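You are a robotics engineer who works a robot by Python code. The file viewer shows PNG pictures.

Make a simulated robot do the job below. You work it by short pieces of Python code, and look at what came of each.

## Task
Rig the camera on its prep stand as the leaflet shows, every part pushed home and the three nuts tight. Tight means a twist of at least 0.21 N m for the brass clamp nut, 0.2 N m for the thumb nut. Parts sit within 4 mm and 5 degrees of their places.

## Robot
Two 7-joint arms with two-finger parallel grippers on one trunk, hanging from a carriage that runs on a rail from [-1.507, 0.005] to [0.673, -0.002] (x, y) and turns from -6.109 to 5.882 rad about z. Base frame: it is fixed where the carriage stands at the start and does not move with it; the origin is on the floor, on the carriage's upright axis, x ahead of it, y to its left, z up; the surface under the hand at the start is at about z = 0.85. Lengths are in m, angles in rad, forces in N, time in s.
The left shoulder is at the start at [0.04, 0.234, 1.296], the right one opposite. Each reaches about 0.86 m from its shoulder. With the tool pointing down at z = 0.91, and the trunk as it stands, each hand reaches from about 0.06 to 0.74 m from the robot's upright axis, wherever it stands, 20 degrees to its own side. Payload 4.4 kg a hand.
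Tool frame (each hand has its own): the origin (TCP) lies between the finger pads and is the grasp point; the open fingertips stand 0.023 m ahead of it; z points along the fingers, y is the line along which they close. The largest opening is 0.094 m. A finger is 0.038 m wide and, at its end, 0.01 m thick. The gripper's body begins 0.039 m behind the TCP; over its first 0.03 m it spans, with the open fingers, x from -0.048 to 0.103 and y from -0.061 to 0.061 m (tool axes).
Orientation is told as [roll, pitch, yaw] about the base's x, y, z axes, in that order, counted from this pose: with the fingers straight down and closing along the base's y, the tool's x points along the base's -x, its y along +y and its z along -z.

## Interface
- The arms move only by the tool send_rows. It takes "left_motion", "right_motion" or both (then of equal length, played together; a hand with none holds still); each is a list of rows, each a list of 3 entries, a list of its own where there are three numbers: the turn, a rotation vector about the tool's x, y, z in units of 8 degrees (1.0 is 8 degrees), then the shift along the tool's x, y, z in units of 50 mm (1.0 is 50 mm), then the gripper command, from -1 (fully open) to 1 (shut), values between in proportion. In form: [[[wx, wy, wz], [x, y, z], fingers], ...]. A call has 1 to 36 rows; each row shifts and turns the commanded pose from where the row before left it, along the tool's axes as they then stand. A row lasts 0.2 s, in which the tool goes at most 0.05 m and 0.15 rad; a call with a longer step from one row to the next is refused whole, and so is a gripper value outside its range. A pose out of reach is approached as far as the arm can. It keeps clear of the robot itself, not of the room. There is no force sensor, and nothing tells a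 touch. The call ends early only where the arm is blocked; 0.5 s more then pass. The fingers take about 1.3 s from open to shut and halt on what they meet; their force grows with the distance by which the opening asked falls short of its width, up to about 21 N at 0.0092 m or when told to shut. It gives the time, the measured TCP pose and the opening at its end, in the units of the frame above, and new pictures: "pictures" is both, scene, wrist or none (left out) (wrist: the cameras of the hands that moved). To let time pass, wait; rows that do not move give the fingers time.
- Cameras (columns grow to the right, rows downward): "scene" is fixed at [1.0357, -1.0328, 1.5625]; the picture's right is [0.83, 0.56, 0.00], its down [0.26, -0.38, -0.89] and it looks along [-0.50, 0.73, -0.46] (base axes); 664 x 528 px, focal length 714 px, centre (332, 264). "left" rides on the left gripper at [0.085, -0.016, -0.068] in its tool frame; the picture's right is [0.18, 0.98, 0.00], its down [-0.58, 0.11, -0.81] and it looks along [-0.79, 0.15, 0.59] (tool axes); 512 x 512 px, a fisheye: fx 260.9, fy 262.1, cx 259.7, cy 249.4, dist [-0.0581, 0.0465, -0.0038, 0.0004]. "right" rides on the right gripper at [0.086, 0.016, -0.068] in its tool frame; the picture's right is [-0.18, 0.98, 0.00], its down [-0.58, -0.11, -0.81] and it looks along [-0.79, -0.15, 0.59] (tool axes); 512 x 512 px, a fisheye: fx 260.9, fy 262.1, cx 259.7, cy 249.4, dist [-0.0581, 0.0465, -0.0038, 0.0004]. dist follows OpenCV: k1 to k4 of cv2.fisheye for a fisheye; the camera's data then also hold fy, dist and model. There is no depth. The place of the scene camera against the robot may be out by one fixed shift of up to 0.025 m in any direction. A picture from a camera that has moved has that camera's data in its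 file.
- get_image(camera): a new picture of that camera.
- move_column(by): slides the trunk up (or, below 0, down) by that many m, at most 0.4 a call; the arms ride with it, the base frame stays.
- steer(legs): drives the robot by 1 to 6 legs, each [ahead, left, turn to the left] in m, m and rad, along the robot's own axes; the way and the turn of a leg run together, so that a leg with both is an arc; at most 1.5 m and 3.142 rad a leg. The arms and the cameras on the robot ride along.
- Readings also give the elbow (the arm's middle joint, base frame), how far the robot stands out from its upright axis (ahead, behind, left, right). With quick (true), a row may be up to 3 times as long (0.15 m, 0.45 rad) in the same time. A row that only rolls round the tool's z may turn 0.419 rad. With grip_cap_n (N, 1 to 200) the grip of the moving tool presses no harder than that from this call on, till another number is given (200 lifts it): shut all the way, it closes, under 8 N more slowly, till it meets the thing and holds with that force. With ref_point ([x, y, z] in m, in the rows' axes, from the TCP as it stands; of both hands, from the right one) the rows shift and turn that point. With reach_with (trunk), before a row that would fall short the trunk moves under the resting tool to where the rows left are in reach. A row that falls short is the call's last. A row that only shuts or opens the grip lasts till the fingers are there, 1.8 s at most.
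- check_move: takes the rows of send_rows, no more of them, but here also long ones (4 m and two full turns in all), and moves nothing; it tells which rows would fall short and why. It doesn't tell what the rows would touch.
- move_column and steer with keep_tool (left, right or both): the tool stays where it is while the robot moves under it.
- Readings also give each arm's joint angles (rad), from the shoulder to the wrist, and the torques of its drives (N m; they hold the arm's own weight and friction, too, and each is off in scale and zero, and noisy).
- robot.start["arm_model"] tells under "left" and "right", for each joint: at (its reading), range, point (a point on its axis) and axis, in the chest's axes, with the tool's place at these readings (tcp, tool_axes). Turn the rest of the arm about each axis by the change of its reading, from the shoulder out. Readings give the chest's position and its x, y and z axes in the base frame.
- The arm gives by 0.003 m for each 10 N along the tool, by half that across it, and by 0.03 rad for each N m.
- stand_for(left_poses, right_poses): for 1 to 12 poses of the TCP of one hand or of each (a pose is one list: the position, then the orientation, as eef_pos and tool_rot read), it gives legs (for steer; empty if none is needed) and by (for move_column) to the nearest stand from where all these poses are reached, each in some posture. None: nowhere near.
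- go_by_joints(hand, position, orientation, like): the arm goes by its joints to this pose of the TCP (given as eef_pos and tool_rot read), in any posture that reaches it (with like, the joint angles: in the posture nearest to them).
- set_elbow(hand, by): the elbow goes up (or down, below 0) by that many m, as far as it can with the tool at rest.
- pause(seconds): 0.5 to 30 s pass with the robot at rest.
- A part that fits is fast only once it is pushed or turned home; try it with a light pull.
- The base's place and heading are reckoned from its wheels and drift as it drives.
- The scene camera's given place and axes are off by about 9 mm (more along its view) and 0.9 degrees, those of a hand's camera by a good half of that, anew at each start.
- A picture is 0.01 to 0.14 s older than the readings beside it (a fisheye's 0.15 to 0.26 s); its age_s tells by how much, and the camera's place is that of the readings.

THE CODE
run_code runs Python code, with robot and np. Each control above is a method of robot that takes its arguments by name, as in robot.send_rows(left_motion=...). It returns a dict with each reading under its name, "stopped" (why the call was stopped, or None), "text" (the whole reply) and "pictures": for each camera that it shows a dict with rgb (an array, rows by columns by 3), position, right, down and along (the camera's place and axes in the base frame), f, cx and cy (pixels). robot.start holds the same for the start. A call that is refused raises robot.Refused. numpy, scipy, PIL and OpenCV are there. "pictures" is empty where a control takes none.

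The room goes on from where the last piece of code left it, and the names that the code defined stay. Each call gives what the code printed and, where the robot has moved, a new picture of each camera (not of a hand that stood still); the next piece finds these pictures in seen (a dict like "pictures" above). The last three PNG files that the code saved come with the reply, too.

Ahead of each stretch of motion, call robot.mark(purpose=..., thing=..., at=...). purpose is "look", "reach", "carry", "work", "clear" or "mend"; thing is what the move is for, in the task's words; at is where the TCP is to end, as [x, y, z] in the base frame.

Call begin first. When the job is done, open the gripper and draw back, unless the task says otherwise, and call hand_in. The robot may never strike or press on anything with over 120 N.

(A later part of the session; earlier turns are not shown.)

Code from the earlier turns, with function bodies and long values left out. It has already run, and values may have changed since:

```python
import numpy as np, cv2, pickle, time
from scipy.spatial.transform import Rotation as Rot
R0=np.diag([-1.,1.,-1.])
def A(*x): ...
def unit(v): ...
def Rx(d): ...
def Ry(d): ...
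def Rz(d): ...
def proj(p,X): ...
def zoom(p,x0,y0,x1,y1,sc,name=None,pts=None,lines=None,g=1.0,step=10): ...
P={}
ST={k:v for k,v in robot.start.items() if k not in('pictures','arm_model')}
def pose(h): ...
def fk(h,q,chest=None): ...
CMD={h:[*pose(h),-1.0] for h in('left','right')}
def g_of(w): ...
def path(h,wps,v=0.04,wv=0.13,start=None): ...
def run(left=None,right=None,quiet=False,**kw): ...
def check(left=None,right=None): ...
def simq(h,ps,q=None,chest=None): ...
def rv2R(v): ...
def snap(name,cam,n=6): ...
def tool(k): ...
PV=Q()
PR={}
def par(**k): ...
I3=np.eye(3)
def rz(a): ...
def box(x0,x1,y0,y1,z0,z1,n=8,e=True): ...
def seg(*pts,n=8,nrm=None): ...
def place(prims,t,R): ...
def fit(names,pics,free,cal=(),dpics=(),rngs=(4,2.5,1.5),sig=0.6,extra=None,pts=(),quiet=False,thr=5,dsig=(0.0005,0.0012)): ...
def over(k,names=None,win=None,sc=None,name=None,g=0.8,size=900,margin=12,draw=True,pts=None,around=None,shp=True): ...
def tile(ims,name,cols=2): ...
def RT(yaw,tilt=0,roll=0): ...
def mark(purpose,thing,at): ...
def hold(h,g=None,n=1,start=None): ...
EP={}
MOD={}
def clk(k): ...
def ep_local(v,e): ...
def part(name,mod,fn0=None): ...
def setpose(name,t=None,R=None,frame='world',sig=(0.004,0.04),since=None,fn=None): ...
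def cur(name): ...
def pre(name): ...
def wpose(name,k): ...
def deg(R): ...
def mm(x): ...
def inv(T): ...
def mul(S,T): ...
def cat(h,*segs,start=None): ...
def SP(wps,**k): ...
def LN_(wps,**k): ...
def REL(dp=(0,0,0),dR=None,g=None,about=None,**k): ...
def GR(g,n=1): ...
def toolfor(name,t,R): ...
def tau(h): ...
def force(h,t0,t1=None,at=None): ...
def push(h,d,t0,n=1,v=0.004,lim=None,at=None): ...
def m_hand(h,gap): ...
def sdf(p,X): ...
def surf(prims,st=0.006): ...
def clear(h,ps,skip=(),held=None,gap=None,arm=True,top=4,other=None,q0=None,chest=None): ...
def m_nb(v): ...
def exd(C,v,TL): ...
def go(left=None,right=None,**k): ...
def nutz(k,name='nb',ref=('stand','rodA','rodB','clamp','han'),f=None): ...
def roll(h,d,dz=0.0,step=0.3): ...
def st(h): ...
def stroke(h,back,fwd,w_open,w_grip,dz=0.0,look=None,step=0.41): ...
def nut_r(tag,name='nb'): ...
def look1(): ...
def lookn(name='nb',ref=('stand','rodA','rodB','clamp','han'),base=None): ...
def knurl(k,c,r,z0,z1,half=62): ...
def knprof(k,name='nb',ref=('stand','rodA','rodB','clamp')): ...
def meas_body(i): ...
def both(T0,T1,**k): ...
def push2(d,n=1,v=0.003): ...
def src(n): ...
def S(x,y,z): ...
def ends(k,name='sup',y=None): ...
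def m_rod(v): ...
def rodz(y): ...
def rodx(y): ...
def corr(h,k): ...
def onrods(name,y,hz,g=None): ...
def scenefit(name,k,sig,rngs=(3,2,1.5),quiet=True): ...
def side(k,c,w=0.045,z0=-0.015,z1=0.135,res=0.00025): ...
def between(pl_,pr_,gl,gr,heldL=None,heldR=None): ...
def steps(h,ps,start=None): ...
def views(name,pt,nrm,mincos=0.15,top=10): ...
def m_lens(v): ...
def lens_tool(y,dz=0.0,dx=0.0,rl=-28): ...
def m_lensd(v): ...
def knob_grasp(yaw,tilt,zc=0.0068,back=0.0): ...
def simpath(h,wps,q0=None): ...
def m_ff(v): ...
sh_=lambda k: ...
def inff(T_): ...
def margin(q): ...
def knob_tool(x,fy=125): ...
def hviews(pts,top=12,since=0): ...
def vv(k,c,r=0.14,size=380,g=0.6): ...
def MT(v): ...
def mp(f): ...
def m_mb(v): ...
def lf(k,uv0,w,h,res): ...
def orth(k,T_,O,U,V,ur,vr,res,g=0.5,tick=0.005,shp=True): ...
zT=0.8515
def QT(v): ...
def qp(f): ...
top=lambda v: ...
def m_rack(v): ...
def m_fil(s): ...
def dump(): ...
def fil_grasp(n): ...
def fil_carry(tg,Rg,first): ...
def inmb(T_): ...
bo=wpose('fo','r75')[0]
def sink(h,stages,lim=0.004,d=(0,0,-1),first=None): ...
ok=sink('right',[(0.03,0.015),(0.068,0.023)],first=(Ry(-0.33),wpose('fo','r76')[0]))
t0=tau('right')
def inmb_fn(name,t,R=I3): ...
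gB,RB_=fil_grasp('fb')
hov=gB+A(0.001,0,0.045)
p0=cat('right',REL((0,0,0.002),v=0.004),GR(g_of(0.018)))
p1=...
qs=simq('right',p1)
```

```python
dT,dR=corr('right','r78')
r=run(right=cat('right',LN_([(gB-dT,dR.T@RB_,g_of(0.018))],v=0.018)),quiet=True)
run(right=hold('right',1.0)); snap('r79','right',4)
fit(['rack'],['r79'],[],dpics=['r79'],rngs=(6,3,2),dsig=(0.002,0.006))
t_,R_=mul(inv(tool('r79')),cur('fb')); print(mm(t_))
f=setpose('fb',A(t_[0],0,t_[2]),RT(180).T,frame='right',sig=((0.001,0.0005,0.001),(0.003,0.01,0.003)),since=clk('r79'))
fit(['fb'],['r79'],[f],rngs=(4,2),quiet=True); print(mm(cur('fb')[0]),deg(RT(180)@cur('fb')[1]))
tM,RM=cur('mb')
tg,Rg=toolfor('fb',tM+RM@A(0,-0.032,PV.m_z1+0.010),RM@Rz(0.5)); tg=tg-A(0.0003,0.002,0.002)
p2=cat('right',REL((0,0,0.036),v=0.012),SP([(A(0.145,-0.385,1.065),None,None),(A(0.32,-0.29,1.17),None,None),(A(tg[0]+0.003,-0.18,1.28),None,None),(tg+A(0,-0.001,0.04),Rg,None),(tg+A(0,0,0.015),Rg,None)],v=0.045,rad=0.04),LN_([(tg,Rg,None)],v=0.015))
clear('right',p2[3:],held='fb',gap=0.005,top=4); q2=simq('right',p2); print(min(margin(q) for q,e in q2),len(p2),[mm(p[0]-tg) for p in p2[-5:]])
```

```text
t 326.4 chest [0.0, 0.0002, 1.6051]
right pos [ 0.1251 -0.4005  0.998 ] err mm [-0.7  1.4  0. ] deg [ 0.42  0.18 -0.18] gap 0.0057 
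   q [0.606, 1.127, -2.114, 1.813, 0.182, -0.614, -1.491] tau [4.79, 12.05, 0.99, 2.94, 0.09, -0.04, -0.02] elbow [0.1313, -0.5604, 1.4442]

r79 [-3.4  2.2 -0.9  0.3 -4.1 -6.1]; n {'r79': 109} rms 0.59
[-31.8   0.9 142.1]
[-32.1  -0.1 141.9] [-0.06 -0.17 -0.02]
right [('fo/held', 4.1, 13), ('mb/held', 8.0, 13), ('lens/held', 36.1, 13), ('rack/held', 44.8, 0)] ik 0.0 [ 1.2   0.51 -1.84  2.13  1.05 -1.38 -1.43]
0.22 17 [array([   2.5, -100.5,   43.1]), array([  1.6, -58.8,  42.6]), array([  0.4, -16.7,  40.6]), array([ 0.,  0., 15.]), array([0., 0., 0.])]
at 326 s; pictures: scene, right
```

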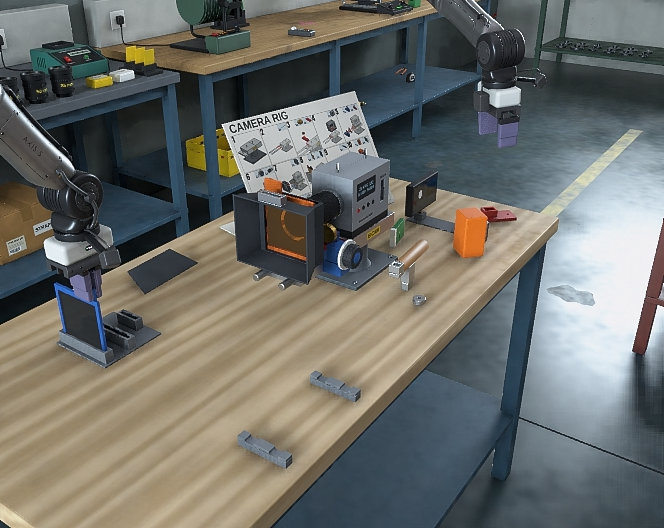

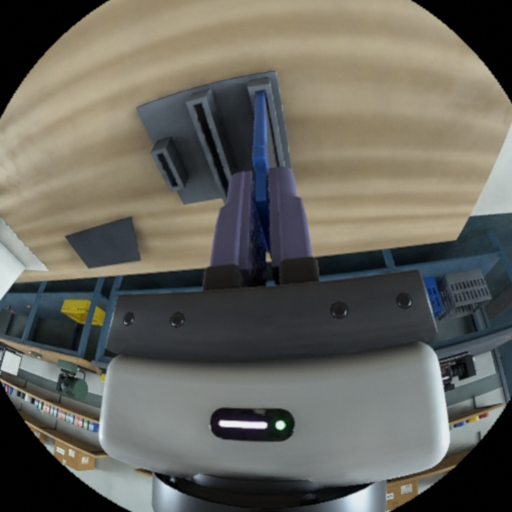

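```python
p2=p2[:-2]+[(tg+A(0,0.0015,0.034),Rg,1.0),(tg+A(0,0.0005,0.016),Rg,1.0),(tg,Rg,1.0)]
mark('carry','blue filter',tg)
go(right=p2)
snap('r80','right',5); snap('s54','scene',6)
fit(['fb'],['r80'],[f],rngs=(4,2)); print(mm(cur('fb')[0]),deg(RT(180)@cur('fb')[1]))
fit(['stand','body','ff','lens','knob','mb','fo'],['r80'],[],dpics=['r80'],rngs=(6,3,2),dsig=(0.003,0.006))
print('hand',inmb(wpose('fb','r80')),'cmd',inmb(mul(tuple(CMD['right'][:2]),cur('fb'))))
print('scene',inmb(scenefit('fb','s54',((0.002,0.002,0.001),0.005))))
tile([over('r80',['mb','fb','fo','lens','ff'],win=(200,30,360,190),size=760),over('s54',['mb','fb'],around=(S(0,-130,270),0.11),size=720)],'a.png')
```

```text
t 330.5 chest [0.0004, -0.0001, 1.6031]
right pos [ 0.3359 -0.0724  1.2358] err mm [-0.1 -0.2  0.7] deg [-0.05 -0.03 -0.24] gap 0.0056 
   q [1.213, 0.504, -1.85, 2.131, 1.059, -1.372, -1.421] tau [16.91, 0.62, 7.51, 2.97, 0.03, 0.02, -0.03] elbow [0.3555, -0.3904, 1.4761]
fb1_x=-0.1(0.7) fb1_y=0.1(0.2) fb1_z=-0.4(0.8) fb1_rx=-1.9(1.6) fb1_ry=3.0(5.1) fb1_rz=-1.8(2.6)
n {'r80': 71} rms 0.6
[-31.9   0.1 141.8] [-0.11 -0.17  0.1 ]

r80 [-0.6  1.5 -0.3  3.7  2.2 -5.7]; n {'r80': 593} rms 0.62
hand (array([ -1.4, -31.3, 163.8]), array([0.16, 0.08, 0.03])) cmd (array([ -0.1, -34.2, 163. ]), array([-0.04, -0.  ,  0.63]))
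scene (array([ -2. , -32.1, 163.5]), array([ 0.09,  0.07, -0.14]))
at 330 s; pictures: scene, right, a.png
```

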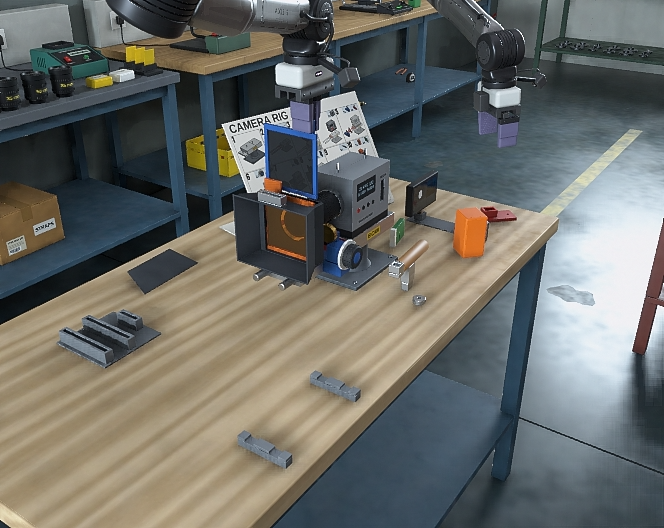

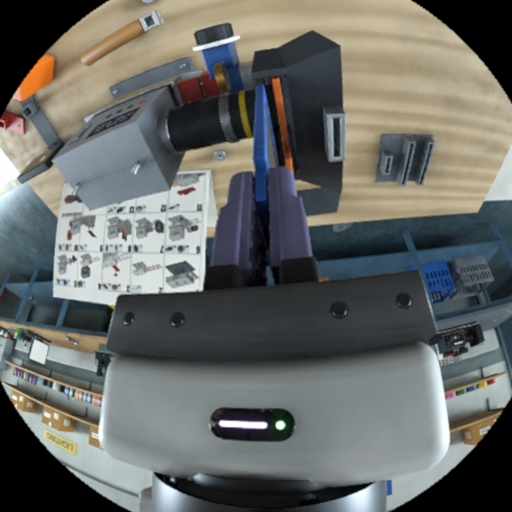

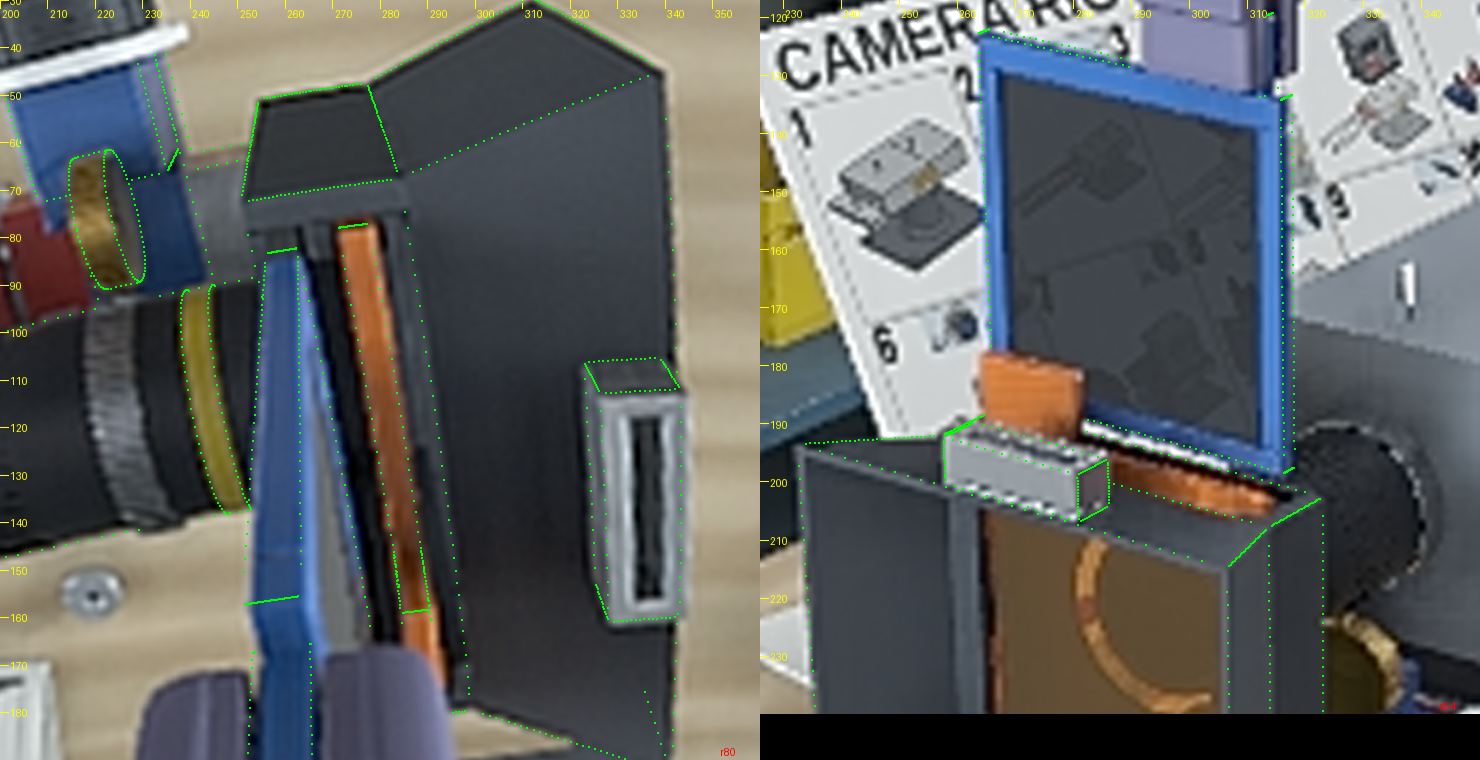

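```python
mark('carry','blue filter',CMD['right'][0]-A(0,0,0.122))
run(right=cat('right',REL((0.0017,-0.0007,-0.005),v=0.006)),quiet=True); t0=tau('right'); st('right')
ok=sink('right',[(0.0105,0.0035)],lim=0.0022)
if ok and force('right',t0)[2]<4:
    ok=sink('right',[(0.03,0.015),(0.07,0.024)])
    t0=tau('right')
    if ok: push('right',(0,0,-0.004),t0,n=4,v=0.004,lim=7)
run(right=hold('right'),quiet=True)
snap('r81','right',4); snap('s55','scene',5)
fit(['fb'],['r81'],[pre('fb')],rngs=(4,2),quiet=True); print(mm(cur('fb')[0]),deg(RT(180)@cur('fb')[1]))
fit(['stand','body','ff','lens','knob','mb','fo'],['r81'],[],dpics=['r81'],rngs=(6,3,2),dsig=(0.003,0.006))
print('hand',inmb(wpose('fb','r81')))
tile([over('r81',['mb','fb'],win=(150,0,450,280),size=700,draw=False,g=0.6),over('s55',['mb','fo'],around=(S(0,-130,190),0.11),size=700,draw=False,g=0.6)],'a.png')
```

```text
z [ 337.4  -74.  1230.3] err [-0.3 -1.1  0.2] [-0.05  0.09 -0.3 ] F [0. 0. 0.] q7 -1.429 tau7 0.02 gap 0.0056 t 330.9
z [ 338.8  -74.3 1220.1] err [ 1.1 -1.4  0.5] [ 0.06 -0.03 -0.24] F [-0.  -0.3  1.3] q7 -1.438 tau7 0.02 gap 0.0056 t 331.9
z [ 337.8  -72.5 1189.9] err [0.1 0.4 0.3] [-0.05 -0.03 -0.24] F [0.3 0.1 0.5] q7 -1.456 tau7 0.06 gap 0.0056 t 332.6
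z [ 338.6  -72.4 1117.9] err [ 0.9  0.5 -1.7] [ 0.06  0.09 -0.3 ] F [ 0.3  1.6 -1.1] q7 -1.499 tau7 0.03 gap 0.0056 t 333.9
pos [ 338.9  -74.4 1116.7] err [ 1.2 -1.5  1.1] [ 0.06  0.09 -0.3 ] F [-0.4 -0.3  3. ] gap 0.0056
pos [ 339.3  -72.6 1115.5] err [1.6 0.3 3.9] [-0.17  0.09 -0.3 ] F [-0.2 -2.3  9.8] gap 0.0056
[-32.2  -0.2 142. ] [-0.05 -0.2   0.02]

r81 [-1.6  2.  -1.5  4.2 -1.2 -8. ]; n {'r81': 530} rms 0.65
hand (array([  1.3, -31.1,  42. ]), array([ 0.13, -0.13, -0.22]))
at 335 s; pictures: scene, right, a.png
```

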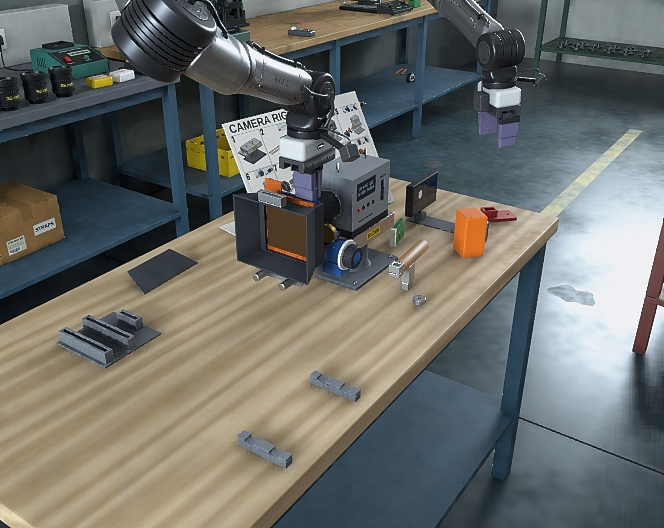

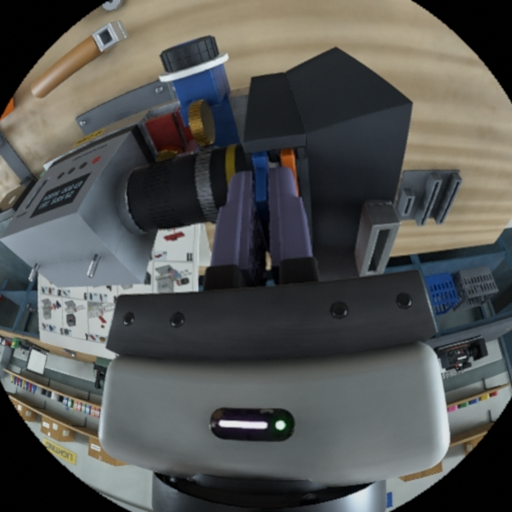

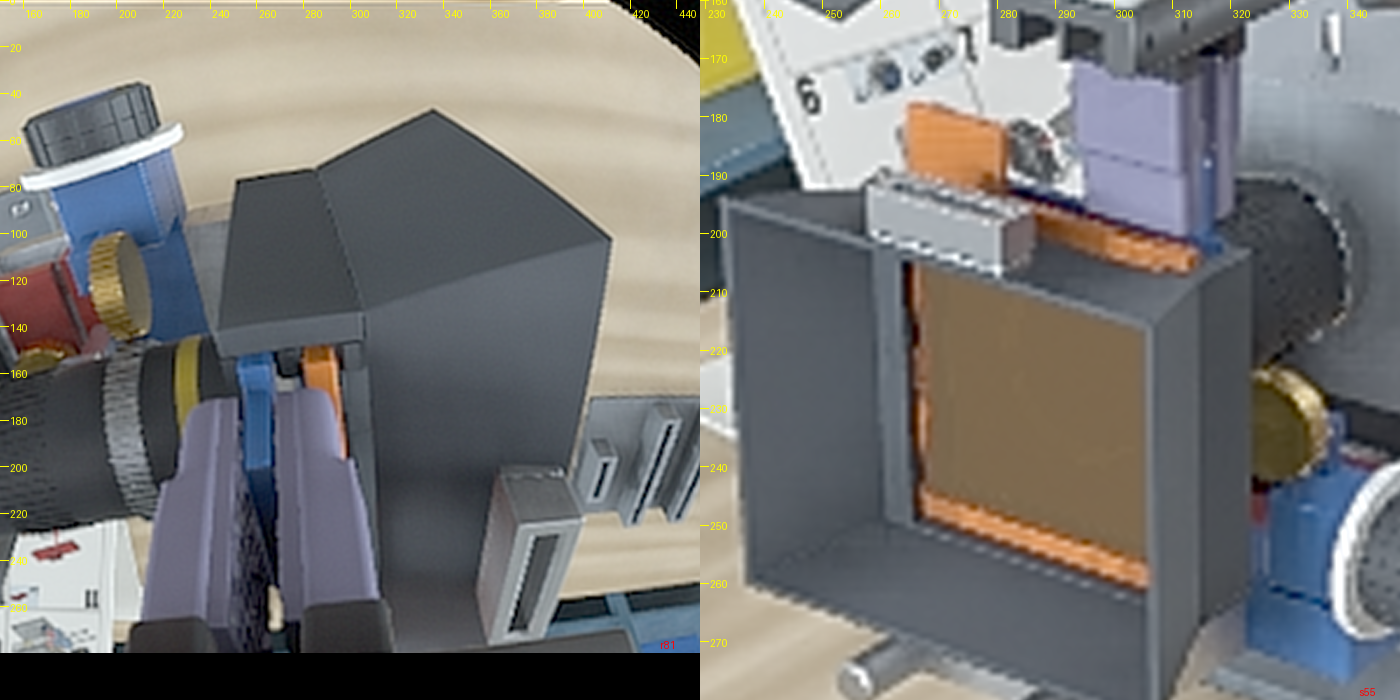

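```python
G=np.array([[x,y,0.86] for x in(-0.05,-0.01,0.03) for y in(-0.2,-0.13,-0.06)])
ks=hviews(G,30)
for k in ks: print(k,np.round(P[k]['position'],2),end='; ')
tile([vv(k,A(-0.01,-0.13,0.86),r=0.11) for k in ['r73','r74','r78','r79','r75','r64','r56','l3']],'a.png',4)
```

```text
[(0.32, 'l42', 0.32, 1.0), (0.32, 'l8', 0.32, 1.0), (0.34, 'l41', 0.34, 1.0), (0.35, 'r74', 0.35, 1.0), (0.38, 'r32', 0.29, 0.67), (0.38, 'r6', 0.29, 0.67), (0.39, 'r73', 0.39, 1.0), (0.41, 'r31', 0.31, 0.67), (0.42, 'r79', 0.42, 1.0), (0.43, 'l6', 0.43, 1.0), (0.43, 'l7', 0.43, 1.0), (0.44, 'r78', 0.44, 1.0), (0.45, 't10', 0.45, 1.0), (0.46, 'l5', 0.46, 1.0), (0.46, 't8', 0.46, 1.0), (0.46, 't9', 0.46, 1.0), (0.47, 't4', 0.47, 1.0), (0.47, 't5', 0.47, 1.0), (0.47, 't6', 0.47, 1.0), (0.47, 't7', 0.47, 1.0), (0.48, 't0', 0.48, 1.0), (0.48, 't1', 0.48, 1.0), (0.48, 't2', 0.48, 1.0), (0.48, 't3', 0.48, 1.0), (0.5, 'r23', 0.38, 0.67), (0.5, 'r24', 0.38, 0.67), (0.5, 'r25', 0.38, 0.67), (0.5, 'r26', 0.37, 0.67), (0.5, 'r27', 0.37, 0.67), (0.5, 'r28', 0.38, 0.67)]
l42 [0.15 0.07 1.05]; l8 [0.15 0.07 1.05]; l41 [0.15 0.07 1.08]; r74 [ 0.14 -0.36  1.07]; r32 [ 0.16 -0.24  1.06]; r6 [ 0.15 -0.24  1.06]; r73 [ 0.14 -0.36  1.12]; r31 [ 0.15 -0.24  1.09]; r79 [ 0.21 -0.41  1.07]; l6 [0.33 0.04 1.05]; l7 [0.33 0.04 1.06]; r78 [ 0.21 -0.41  1.12]; t10 [ 0.38 -0.01  1.05]; l5 [0.34 0.05 1.08]; t8 [0.38 0.01 1.05]; t9 [ 0.38 -0.    1.05]; t4 [0.39 0.04 1.05]; t5 [0.39 0.03 1.05]; t6 [0.39 0.02 1.05]; t7 [0.39 0.01 1.05]; t0 [0.38 0.06 1.05]; t1 [0.38 0.05 1.05]; t2 [0.39 0.05 1.05]; t3 [0.39 0.04 1.05]; r23 [ 0.24 -0.29  1.08]; r24 [ 0.24 -0.29  1.08]; r25 [ 0.24 -0.29  1.08]; r26 [ 0.24 -0.29  1.08]; r27 [ 0.24 -0.29  1.08]; r28 [ 0.24 -0.29  1.08];
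at 335 s; pictures: a.png
```

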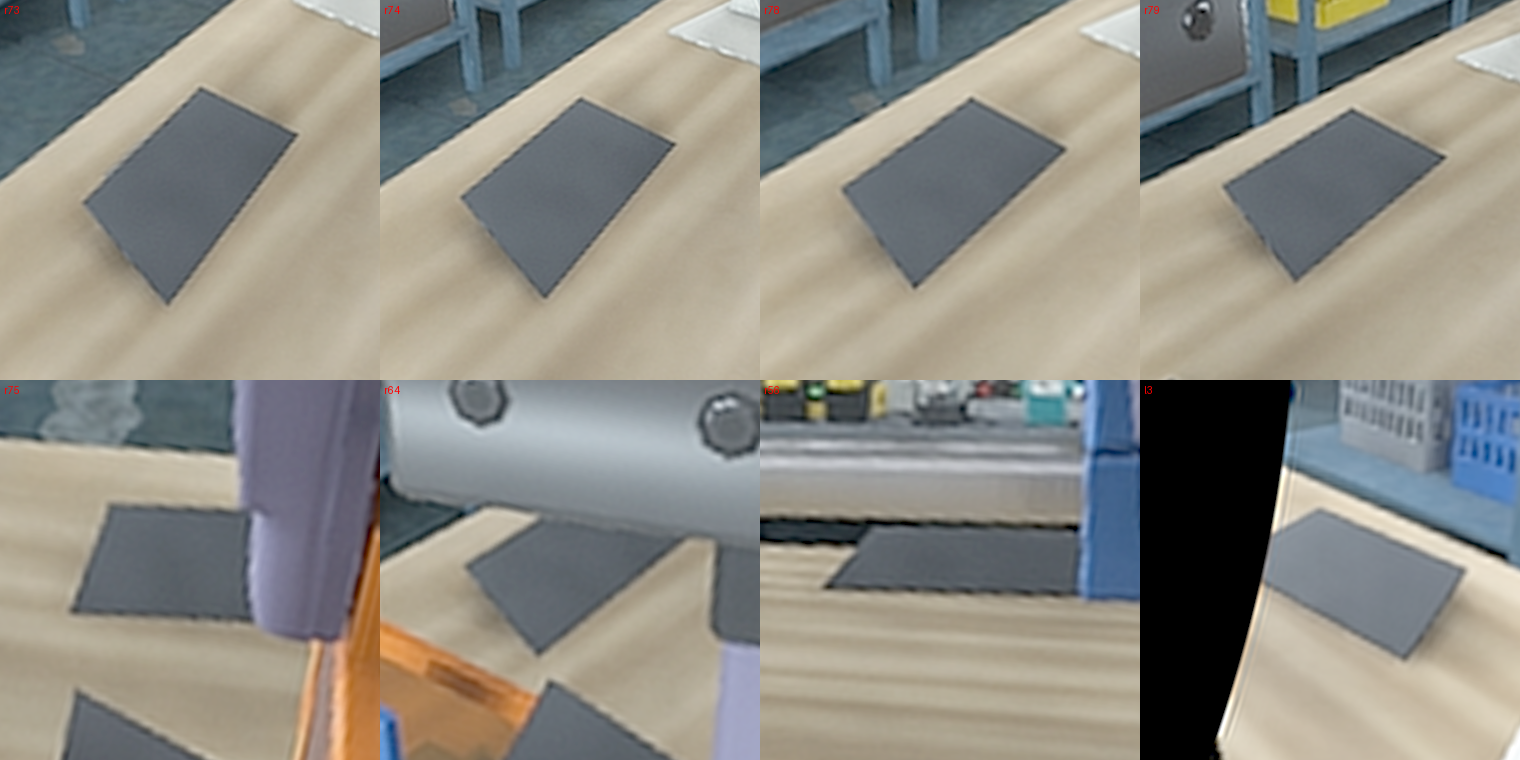

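```python
par(jx=(-0.045,0.03),jy=(-0.13,0.03),jz=(0.877,0.02),ja=(np.pi/2,0.2),jt=(0.3,0.2),jr=(0,0.005),j_a=(0.063,0.01),j_b=(0.08,0.01),j_l=(0.08,0.02),j_t=(0.002,0.0005),j_ty=(0.008,0.005),j_tl=(0.02,0.005),j_tw=(0.0195,0.001),j_tt=(0.0025,0.0005),j_ph=(0.45,0.1))
def JT(v): return A(v.jx,v.jy,v.jz),rz(v.ja)@rv2R(A(v.jt,0,0))@rv2R(A(0,v.jr,0))
def m_flag(v): return [seg((-v.j_a,0,0),(v.j_a,0,0),(v.j_b,-v.j_l,0),(-v.j_b,-v.j_l,0),(-v.j_a,0,0),n=14),box(-v.j_a,v.j_a,-v.j_l+0.001,-0.001,-v.j_t,-0.0005,e=False),box(-v.j_b+0.004,v.j_b-0.004,-v.j_l+0.001,-v.j_l*0.75,-v.j_t,-0.0005,e=False)]
def jp(f): return lambda v,tl:(lambda T_:T_[0]+T_[1]@A(*f(v)))(JT(v))
PT=[(lambda v:(-v.j_a,0,0),(127.2,271.2)),(lambda v:(v.j_a,0,0),(169,248.4)),(lambda v:(v.j_b,-v.j_l,0),(197.2,262.2)),(lambda v:(-v.j_b,-v.j_l,0),(144.6,293.5))]
def ex(C,v,TL): t,R=JT(v); return A(((t+R@A(0,-v.j_l,0))[2]-zT-0.002)/0.0005)
fit([],[],['jx','jy','jz','ja','jt','j_a','j_b','j_l'],pts=[('s47',jp(f),A(*uv),0.5) for f,uv in PT],rngs=(2,),extra=ex)
part('flag',m_flag,JT)
fit(['flag'],['s47','s55','l42','l8','r74','r73','r79','r32','l6','r78'],['jx','jy','jz','ja','jt','j_a','j_b','j_l'],dpics=['l42','l8','r74','r73','r79','r32','l6','r78'],rngs=(5,3,1.5),dsig=(0.001,0.003),quiet=True)
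print({n:round(PV[n]*1000,1) for n in['jx','jy','jz','ja','jt','j_a','j_b','j_l']},np.degrees([PV.ja,PV.jt]), mm(JT(PV)[0]+JT(PV)[1]@A(0,-PV.j_l,0)))
tile([over(k,['flag'],size=380) for k in('s47','l42','r74','r32')],'a.png',4)
ims=[lf('l4',(228,100),0.04,0.022,0.00012),lf('l4',(315,235),0.03,0.035,0.0001),lf('l3',(113,137),0.035,0.035,0.0001)]
tile(ims[1:]+[lf('l4',(282,293),0.012,0.012,0.00005),lf('l3',(85,172),0.014,0.014,0.00006),lf('l4',(375,138),0.02,0.02,0.00008)],'b.png',3)
```

```text
jx=-41.5(2.0) jy=-124.9(1.4) jz=878.4(1.5) ja=1617.9(12.5) jt=379.6(25.7) j_a=61.9(1.0) j_b=79.8(1.1) j_l=67.2(1.4)
n {} rms 0.2
{'jx': -43.5, 'jy': -124.1, 'jz': 877.9, 'ja': 1612.7, 'jt': 383.4, 'j_a': 62.5, 'j_b': 80.8, 'j_l': 69.2} [92.3995 21.9672] [  20.6 -121.4  852. ]
at 335 s; pictures: a.png, b.png
```

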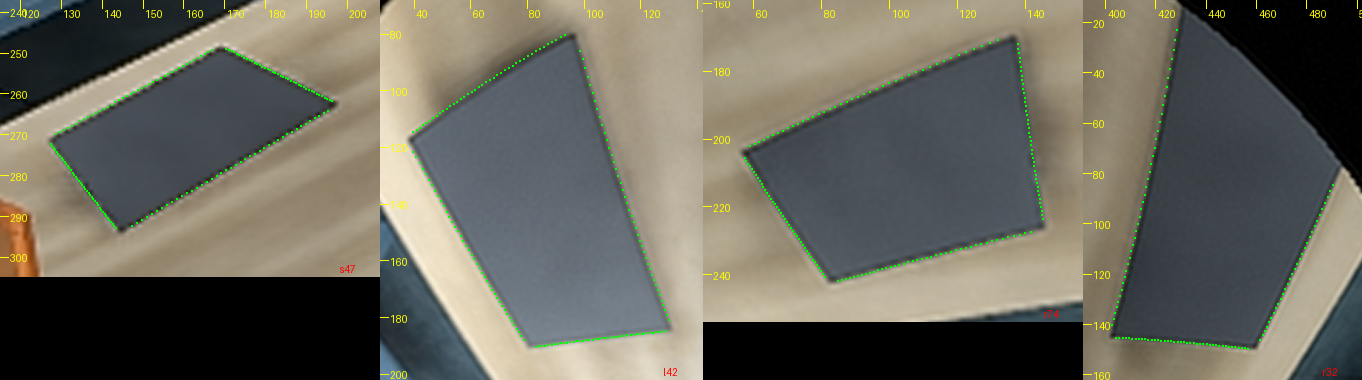

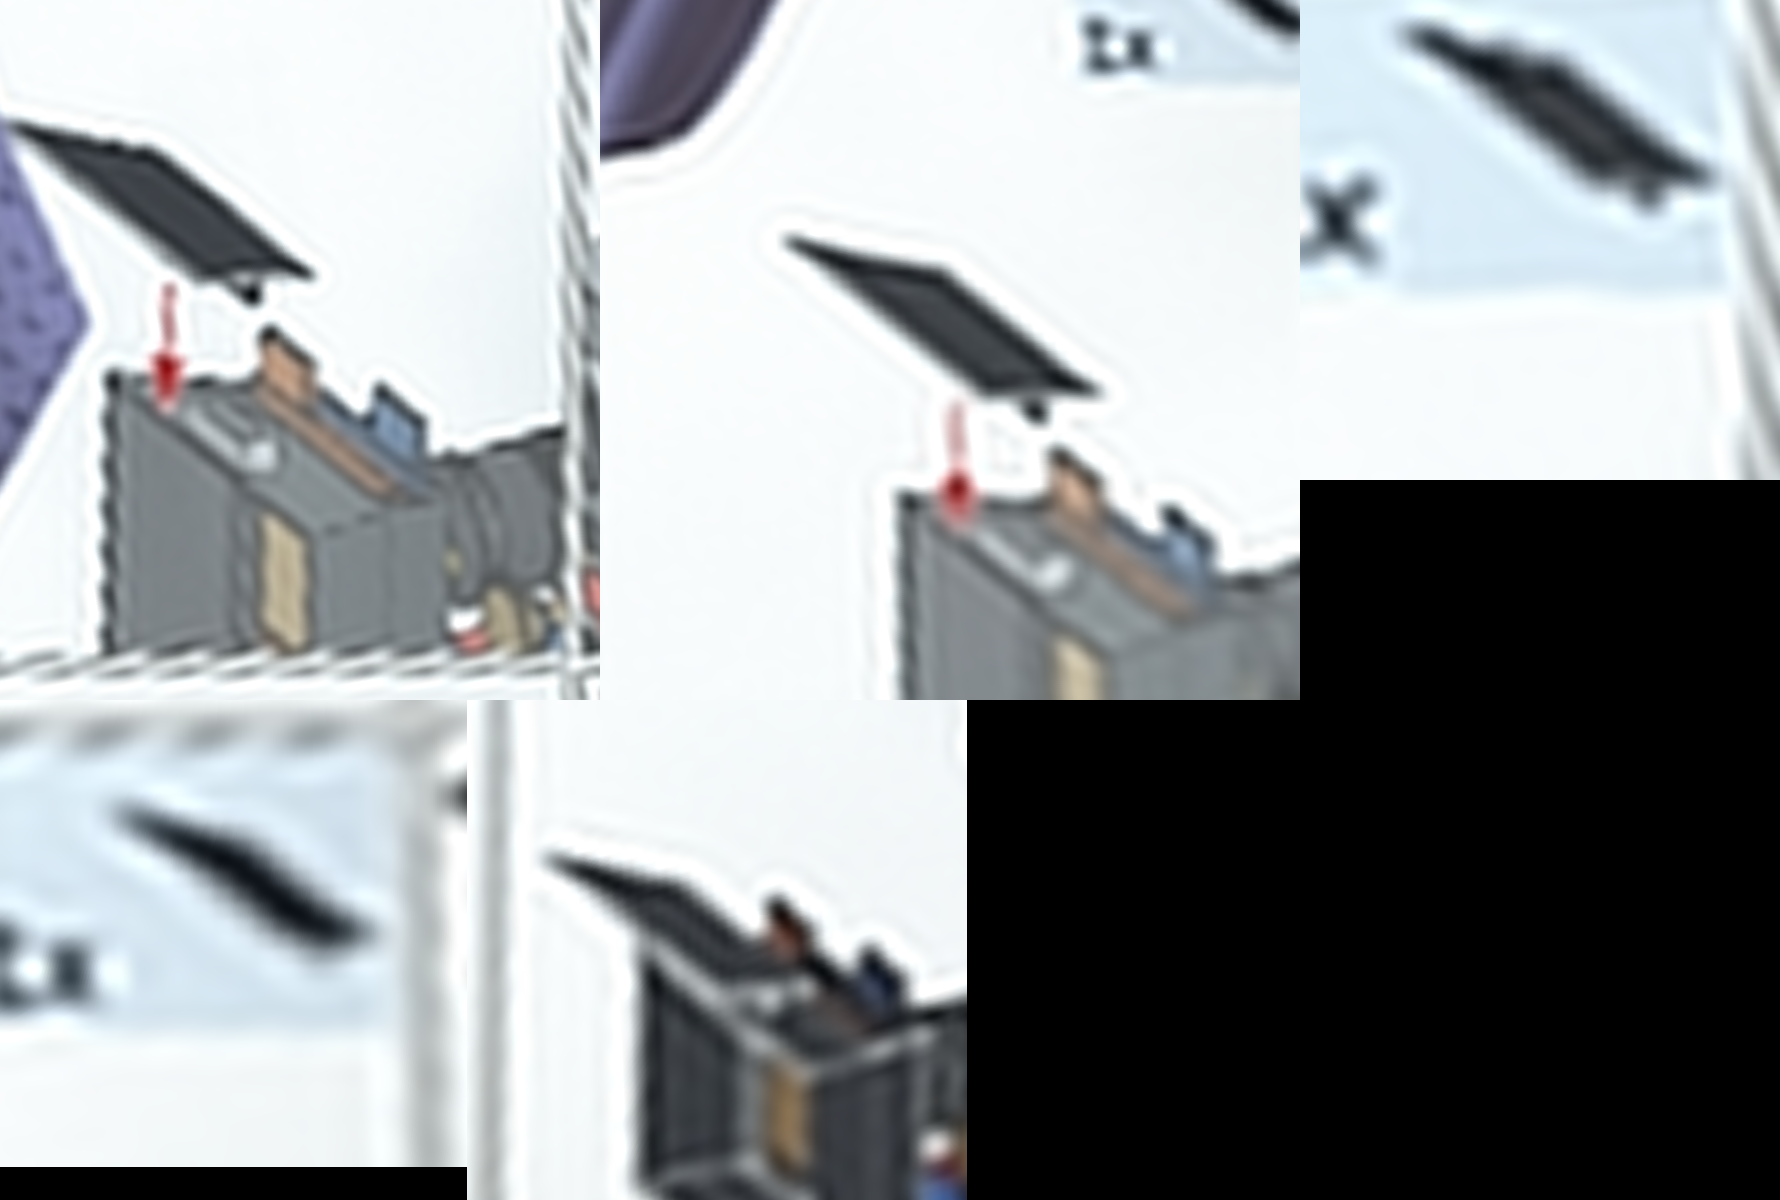

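```python
inmb_fn('fb',(0,-0.0316,0.0421))
PV['j_ph']=np.radians(15); PV['j_tl']=0.033; PV['j_ty']=0.0025
def tongueT(v): return A(0,-v.j_ty,0),rv2R(A(v.j_ph,0,0))      # tongue frame in the flag's frame: it hangs along -z
def m_flag(v):
    L=[seg((-v.j_a,0,0),(v.j_a,0,0),(v.j_b,-v.j_l,0),(-v.j_b,-v.j_l,0),(-v.j_a,0,0),n=14)]
    for i in range(5): w=v.j_a+(v.j_b-v.j_a)*(i+0.2)/5; L.append(box(-w,w,-v.j_l*(i+1)/5+0.0004,-v.j_l*i/5-0.0004,-v.j_t,-0.0003,e=False))
    return L+place([box(-v.j_tw,v.j_tw,-v.j_tt,v.j_tt,-v.j_tl,-0.002,n=6)],*tongueT(v))
MOD['flag']=m_flag
def frame_zy(z,y): z=unit(z); y=unit(np.asarray(y,float)-z*(z@y)); return np.array([np.cross(y,z),y,z]).T
def flag_grip(al,d=0.023):
    """tool in the flag's frame, pads flat on the plate"""
    u=A(np.sin(np.radians(al)),-np.cos(np.radians(al)),0); R=frame_zy(u,A(0,0,-1)); return A(-PV.j_a,0,-0.001)+u*(d-0.023),R
def flag_final(dz=0.0):
    tM,RM=cur('mb'); Tt=(tM+RM@A(0,-0.0903,PV.m_sz0+PV.j_tl+dz),RM); return mul(Tt,inv(tongueT(PV)))
def flag_pick(al,gam_,d=0.023):
    t,R=cur('flag'); c=t+R@A(-PV.j_a,0,-0.002); hd=PV.ja-np.pi/2+np.radians(al); g=np.radians(gam_)
    z=A(np.cos(hd)*np.cos(g),np.sin(hd)*np.cos(g),-np.sin(g)); Rt=frame_zy(z,A(0,0,-1)); return c,Rt
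cp0,cR0=np.array(ST['chest position']),np.array(ST['chest axes']).T
for dx,dz in((0,0),(0,-0.12),(-0.15,0),(-0.15,-0.12)):
    ch=(cp0+A(dx,0,dz),cR0)
    for al in(52,65):
        c,Rp=flag_pick(al,42); G_=flag_grip(al); tf,Rf=mul(flag_final(),G_)
        p1=path('right',[(A(0.2,-0.25,1.12),RT(150),None),(c+A(0,-0.03,0.10),Rp,None),(c,Rp,None)],v=0.05,wv=0.2); q1=simq('right',p1,None,ch)
        p2=path('right',[(c+A(0.02,0,0.12),Rp,None),(tf+A(-0.08,-0.03,0.04),Rf,None),(tf+A(0,0,0.03),Rf,None),(tf,Rf,None)],v=0.05,wv=0.2,start=list(p1[-1])); q2=simq('right',p2,q1[-1][0],ch)
        print(dx,dz,al,'pick',round(max(e for q,e in q1),3),margin(q1[-1][0]),np.round(q1[-1][0],2),'| final',round(max(e for q,e in q2),3),margin(q2[-1][0]),np.round(q2[-1][0],2),np.round(fk('right',q2[-1][0],ch)[2][3],2))
print(deg(Rp@R0.T),deg(Rf@R0.T))
```

```text
0 0 52 pick 0.0 0.55 [-0.04  0.51 -2.02  1.02 -1.66 -0.9   0.76] | final 0.0 0.12 [-0.12  0.27 -1.18  1.52 -1.65 -1.89  0.1 ] [ 0.01 -0.3   1.24]
0 0 65 pick 0.0 0.51 [ 0.02  0.54 -2.06  1.05 -1.79 -0.77  0.74] | final 0.0 0.19 [-0.04  0.39 -1.36  1.61 -1.56 -1.81  0.1 ] [ 0.03 -0.35  1.25]
0 -0.12 52 pick 0.1 0.38 [ 0.11  0.75 -2.19  1.63 -1.4  -0.99  0.34] | final 0.0 0.1 [-0.1   0.36 -1.24  1.96 -1.72 -1.91 -0.28] [ 0.01 -0.34  1.13]
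0 -0.12 65 pick 0.096 0.38 [ 0.16  0.79 -2.19  1.65 -1.48 -0.79  0.26] | final 0.0 0.11 [ 0.04  0.49 -1.46  2.04 -1.59 -1.9  -0.27] [ 0.06 -0.38  1.14]
-0.15 0 52 pick 0.001 0.89 [ 0.05  0.61 -1.67  1.14 -1.87 -0.53  0.85] | final 0.0 0.33 [ 0.1   0.17 -1.04  1.33 -1.52 -1.67  0.12] [-0.06 -0.27  1.24]
-0.15 0 65 pick 0.0 0.93 [-0.23  0.57 -1.03  1.13 -0.3   0.32 -1.26] | final 0.0 0.06 [-0.32 -0.34 -0.08  1.45  0.51  0.74 -2.61] [-0.19 -0.11  1.26]
-0.15 -0.12 52 pick 0.0 0.79 [ 0.03  0.89 -1.62  1.73 -1.36 -0.48  0.23] | final 0.0 0.2 [ 0.2   0.31 -1.16  1.78 -1.42 -1.81 -0.24] [-0.03 -0.32  1.13]
-0.15 -0.12 65 pick 0.001 0.79 [-0.31  0.85 -1.06  1.72 -0.75  0.01 -0.71] | final 0.0 0.6 [-0.14  0.2  -0.76  1.88 -1.61 -1.21 -0.27] [-0.14 -0.29  1.11]
[-12.91 -64.61 145.12] [-92.11 -44.76  58.5 ]
at 335 s; pictures: none, as the robot has not moved
```

```python
def flag_pick(al,gam_,rl,w=0.028,tab=0.0015,gapc=0.001,side=0.0):
    t,R=cur('flag'); hd=PV.ja-np.pi/2+np.radians(al); g=np.radians(gam_)
    z=A(np.cos(hd)*np.cos(g),np.sin(hd)*np.cos(g),-np.sin(g)); Rt=frame_zy(z,A(0,0,-1))@Rz(rl); h_=unit(z*A(1,1,0))
    low=min((Rt@A(x,w/2+0.0105,0.023))[2] for x in(-0.019,0.019))
    c=t+R@A(-PV.j_a,0,-0.002)
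    # plate's underside outline
    U=np.concatenate([np.linspace(A(-PV.j_a,0,-0.002),A(0,0,-0.002),40),np.linspace(A(-PV.j_a,0,-0.002),A(-PV.j_b,-PV.j_l,-0.002),50)])@R.T+t
    fin=box(-0.019,0.019,w/2,w/2+0.011,-0.04,0.023); best=None
    for s in np.arange(-0.05,0.03,0.0005):
        p=c+h_*s+unit(Rt[:,0]*A(1,1,0))*side; p[2]=zT+tab-low
        Ul=(U-p)@Rt
        if sdf(fin,Ul).min()<gapc: break
        best=p
    cl=Rt.T@(c-best); return best,Rt,cl
for al in(52,58):
  for gam_,rl in((32,0),(32,8),(32,-8),(28,8),(28,14),(36,10)):
    p,Rt,cl=flag_pick(al,gam_,rl); n=cur('flag')[1][:,2]
    X=p+surf(m_hand('right',0.028)[:7])@Rt.T
    print(al,gam_,rl,'corner in tool',mm(cl),'depth',round(23-cl[2]*1000,1),'misalign',round(np.degrees(np.arccos(-Rt[:,1]@n))),'body low',mm(X[:,2].min()-zT))
```

```text
52 32 0 corner in tool [-0.  10.3  2.3] depth 20.7 misalign 25 body low 13.2
52 32 8 corner in tool [ 1.8 12.9  1.7] depth 21.3 misalign 20 body low 12.6
52 32 -8 corner in tool [-1.   7.2 11. ] depth 12.0 misalign 31 body low 12.6
52 28 8 corner in tool [ 1.7 12.2  1.4] depth 21.6 misalign 16 body low 7.6
52 28 14 corner in tool [ 3.2 12.8  2.5] depth 20.5 misalign 14 body low 7.4
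52 36 10 corner in tool [ 2.3 13.   3.4] depth 19.6 misalign 23 body low 17.4
58 32 0 corner in tool [0.  9.5 3.6] depth 19.4 misalign 27 body low 13.2
58 32 8 corner in tool [ 1.7 12.2  3. ] depth 20.0 misalign 22 body low 12.6
58 32 -8 corner in tool [-0.9  6.1 12.7] depth 10.3 misalign 33 body low 12.6
58 28 8 corner in tool [ 1.6 11.5  2.8] depth 20.2 misalign 19 body low 7.6
58 28 14 corner in tool [ 3.2 12.8  2.5] depth 20.5 misalign 16 body low 7.4
58 36 10 corner in tool [ 2.3 13.   3.4] depth 19.6 misalign 25 body low 17.4
at 335 s; pictures: none, as the robot has not moved
```

```python
AL,GA,RL_=54,29,10
gJ,RJ,cl=flag_pick(AL,GA,RL_); hJ=unit(RJ[:,2]*A(1,1,0)); print(mm(gJ),mm(cl))
hov=gJ-hJ*0.05+A(0,0,0.02)
p0=cat('right',REL((0,0,0.003),v=0.004),GR(g_of(0.016)))
Rm1=Rot.from_matrix(CMD['right'][1].T@RJ).as_rotvec(); print(np.degrees(np.linalg.norm(Rm1)))
slerp=lambda Ra,Rb,s:Ra@rv2R(Rot.from_matrix(Ra.T@Rb).as_rotvec()*s)
Ra=CMD['right'][1]
p1=cat('right',REL((0,0,0.034),v=0.017),SP([(A(0.32,-0.15,1.175),slerp(Ra,RJ,0.1),None),(A(0.17,-0.25,1.09),slerp(Ra,RJ,0.42),g_of(0.028)),(A(-0.03,-0.245,0.96),slerp(Ra,RJ,0.88),None),(hov,RJ,None)],v=0.045,wv=0.14),start=p0[-1])
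clear('right',p1[1:],top=6); qs=simq('right',p1); print(len(p1),steps('right',p1,p0[-1]),min(margin(q) for q,e in qs),max(e for q,e in qs)); print(np.round([q for q,e in qs][::3],2))
r=check(right=p0+p1+[(gJ,RJ,0)])
```

```text
[ -38.9 -182.4  888.1] [ 2.3 12.8  1.5]
73.75601965150963
right [('fb/hand', 12.4, 0), ('table/hand', 21.6, 14), ('mb/hand', 29.7, 1), ('fo/hand', 32.0, 0), ('flag/hand', 32.6, 14), ('rack/hand', 60.1, 14)] ik 0.001 [-0.21  0.59 -1.77  0.92 -2.17 -1.06  1.18]
16 [0.105 0.043] 0.3 0.0011196089639128775
[[ 1.06  0.45 -1.94  1.9   0.91 -1.21 -1.49]
 [ 1.09  0.74 -1.94  2.14  0.83 -1.12 -1.47]
 [ 0.8   1.03 -1.96  2.21  0.39 -0.79 -1.32]
 [ 0.21  1.15 -1.67  2.04 -0.32 -0.39 -0.87]
 [-0.15  0.98 -1.57  1.65 -1.85 -0.47  0.61]
 [-0.21  0.59 -1.77  0.92 -2.17 -1.06  1.18]]
every row is in reach
at 335 s; pictures: scene
```

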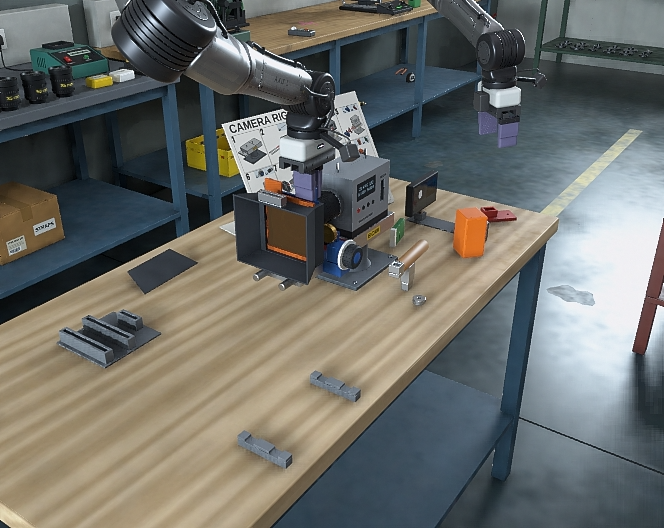

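```python
mark('clear','blue filter',p1[1][0]); run(right=p0,quiet=True)
mark('reach','flag',gJ); go(right=p1)
snap('r82','right',5); snap('s56','scene',6)
fit(['flag','stand','mb','rack','body','n2'],['r82'],[],dpics=['r82'],rngs=(8,4,2),dsig=(0.003,0.006))
print(mm(corr('right','r82')[0]),deg(corr('right','r82')[1]))
tile([over('r82',['flag'],size=760,margin=40,g=0.6),over('r82',['flag'],size=760,margin=40,draw=False,g=0.6)],'a.png')
```

```text
t 341.0 chest [0.0003, 0.0005, 1.6058]
right pos [-0.066  -0.2221  0.909 ] err mm [0.5 2.  0.9] deg [ 0.32  0.15 -0.08] gap 0.028 
   q [-0.23, 0.59, -1.714, 0.927, -2.215, -1.038, 1.201] tau [-6.07, 8.33, -1.79, 2.27, -0.3, -0.72, -0.03] elbow [-0.0393, -0.4165, 1.2864]

r82 [-0.9  4.6 -0.8  0.9 -6.7 -1.9]; n {'r82': 330} rms 0.59
[-1.   7.   0.2] [ 0.4  -0.23 -0.17]
at 341 s; pictures: scene, right, a.png
```

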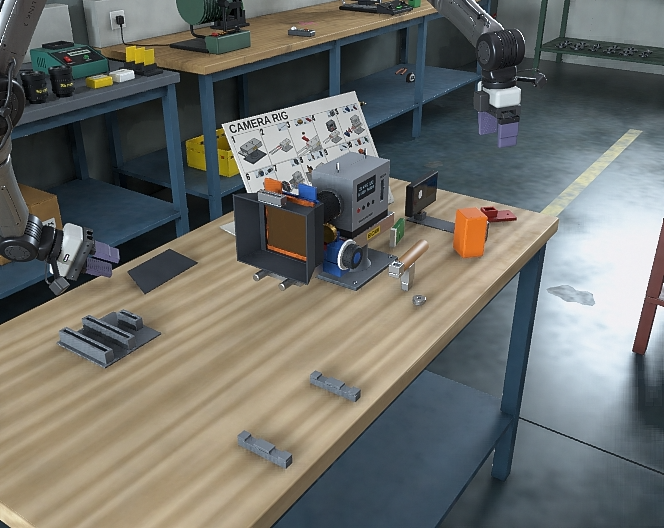

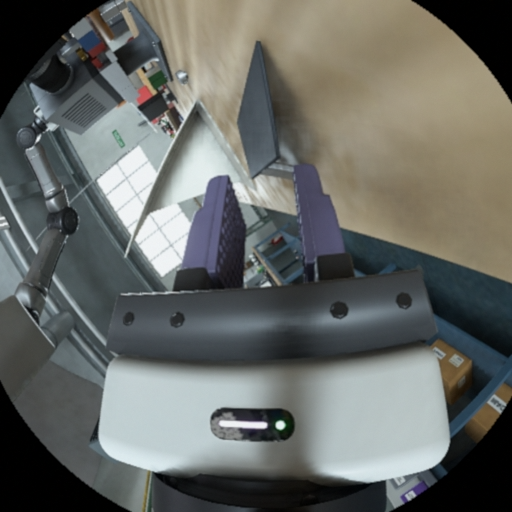

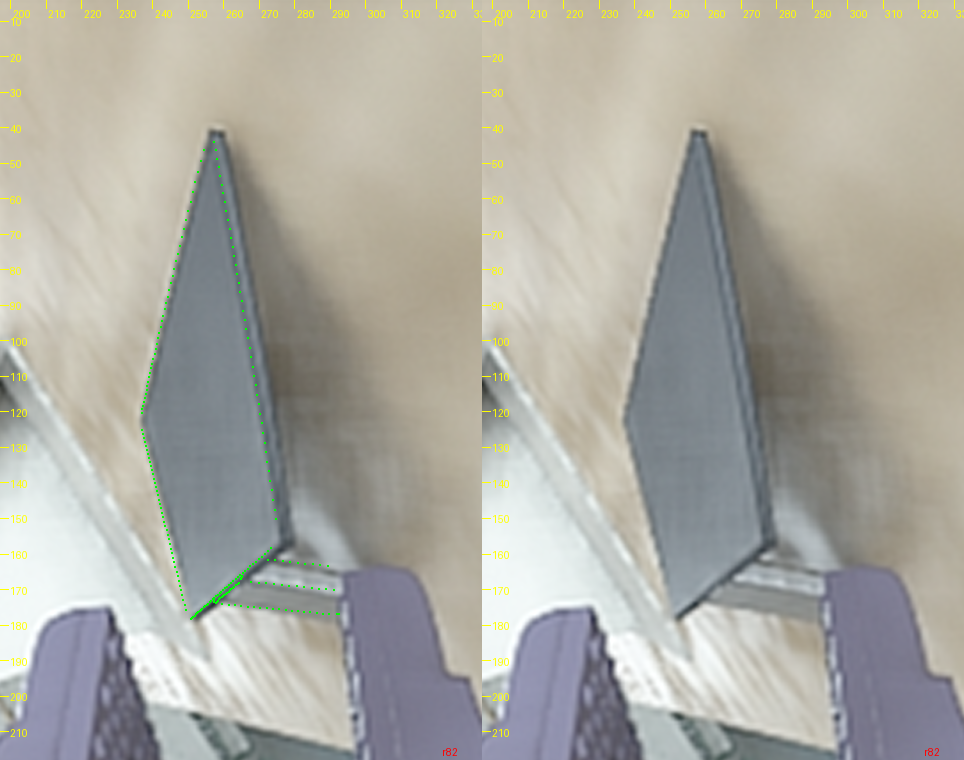

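```python
PV['j_t']=0.0025; PR['j_t']=(0.0025,0.0005); PR['j_ph']=(0.3,0.1); PR['j_ty']=(0.0025,0.002)
def m_flag(v):
    L=[seg((-v.j_a,0,0),(v.j_a,0,0),(v.j_b,-v.j_l,0),(-v.j_b,-v.j_l,0),(-v.j_a,0,0),n=14)]
    c=[(-v.j_a,0),(v.j_a,0),(v.j_b,-v.j_l),(-v.j_b,-v.j_l)]
    for i in range(4):
        a,b=A(*c[i],-v.j_t),A(*c[(i+1)%4],-v.j_t); L.append(seg(a,b,n=14,nrm=unit(np.cross(A(0,0,1),b-a))))
    for i in range(5): w=v.j_a+(v.j_b-v.j_a)*(i+0.0)/5-0.0005; L.append(box(-w,w,-v.j_l*(i+1)/5+0.0004*(i==4),-v.j_l*i/5-0.0004*(i==0),-v.j_t+0.0002,-0.0002,e=False))
    return L+place([box(-v.j_tw,v.j_tw,-v.j_tt,v.j_tt,-v.j_tl,-0.002,n=8)],*tongueT(v))
MOD['flag']=m_flag
for n in['jx','jy','jz']: PR[n]=(PV[n],0.003)
fit(['flag','stand','mb','body','n2'],['s47','s55','l42','l8','r74','r73','r79','r32','r82'],['jx','jy','jz','ja','jt','j_a','j_b','j_l','j_t','j_ph','j_ty'],dpics=['l42','l8','r74','r73','r79','r32','r82'],rngs=(3,2,1.5),dsig=(0.002,0.004),quiet=True)
print({n:round(PV[n]*1000,1) for n in['jx','jy','jz','ja','jt','j_a','j_b','j_l','j_t','j_ph','j_ty']},mm(P['r82']['d']),mm(JT(PV)[0]+JT(PV)[1]@A(0,-PV.j_l,-PV.j_t)))
print(mm(corr('right','r82')[0]),deg(corr('right','r82')[1]))
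def fingers_on(k,T_,gap,size=700,r=0.05,h='right'):
    L=[]
    for s in(-1,1):
        for y in(gap/2,gap/2+0.0105): L.append([T_[0]+T_[1]@A(x,s*y,z) for x,z in((-0.019,-0.03),(-0.019,0.023),(0.019,0.023),(0.019,-0.03))])
    p=P[k]; c=proj(p,T_[0]); rr=r*p['f']/np.linalg.norm(T_[0]-p['position'])
    return zoom(p,c[0]-rr,c[1]-rr,c[0]+rr,c[1]+rr,size/2/rr,lines=L,g=0.7)
tile([fingers_on('s56',tool('r82'),0.028,480),fingers_on('s56',tuple(CMD['right'][:2]),0.028,480),over('r82',['flag'],win=(225,110,320,205),size=520,g=0.6)],'a.png',3)
```

```text
{'jx': -43.7, 'jy': -123.9, 'jz': 877.8, 'ja': 1614.5, 'jt': 381.7, 'j_a': 62.4, 'j_b': 80.8, 'j_l': 69.2, 'j_t': 1.5, 'j_ph': 250.8, 'j_ty': 2.1} [-1.1  2.9 -0.   0.4 -4.6 -0.4] [  19.9 -121.2  850.7]
[-1.2  5.4  1. ] [ 0.38 -0.11 -0.08]
at 341 s; pictures: a.png
```

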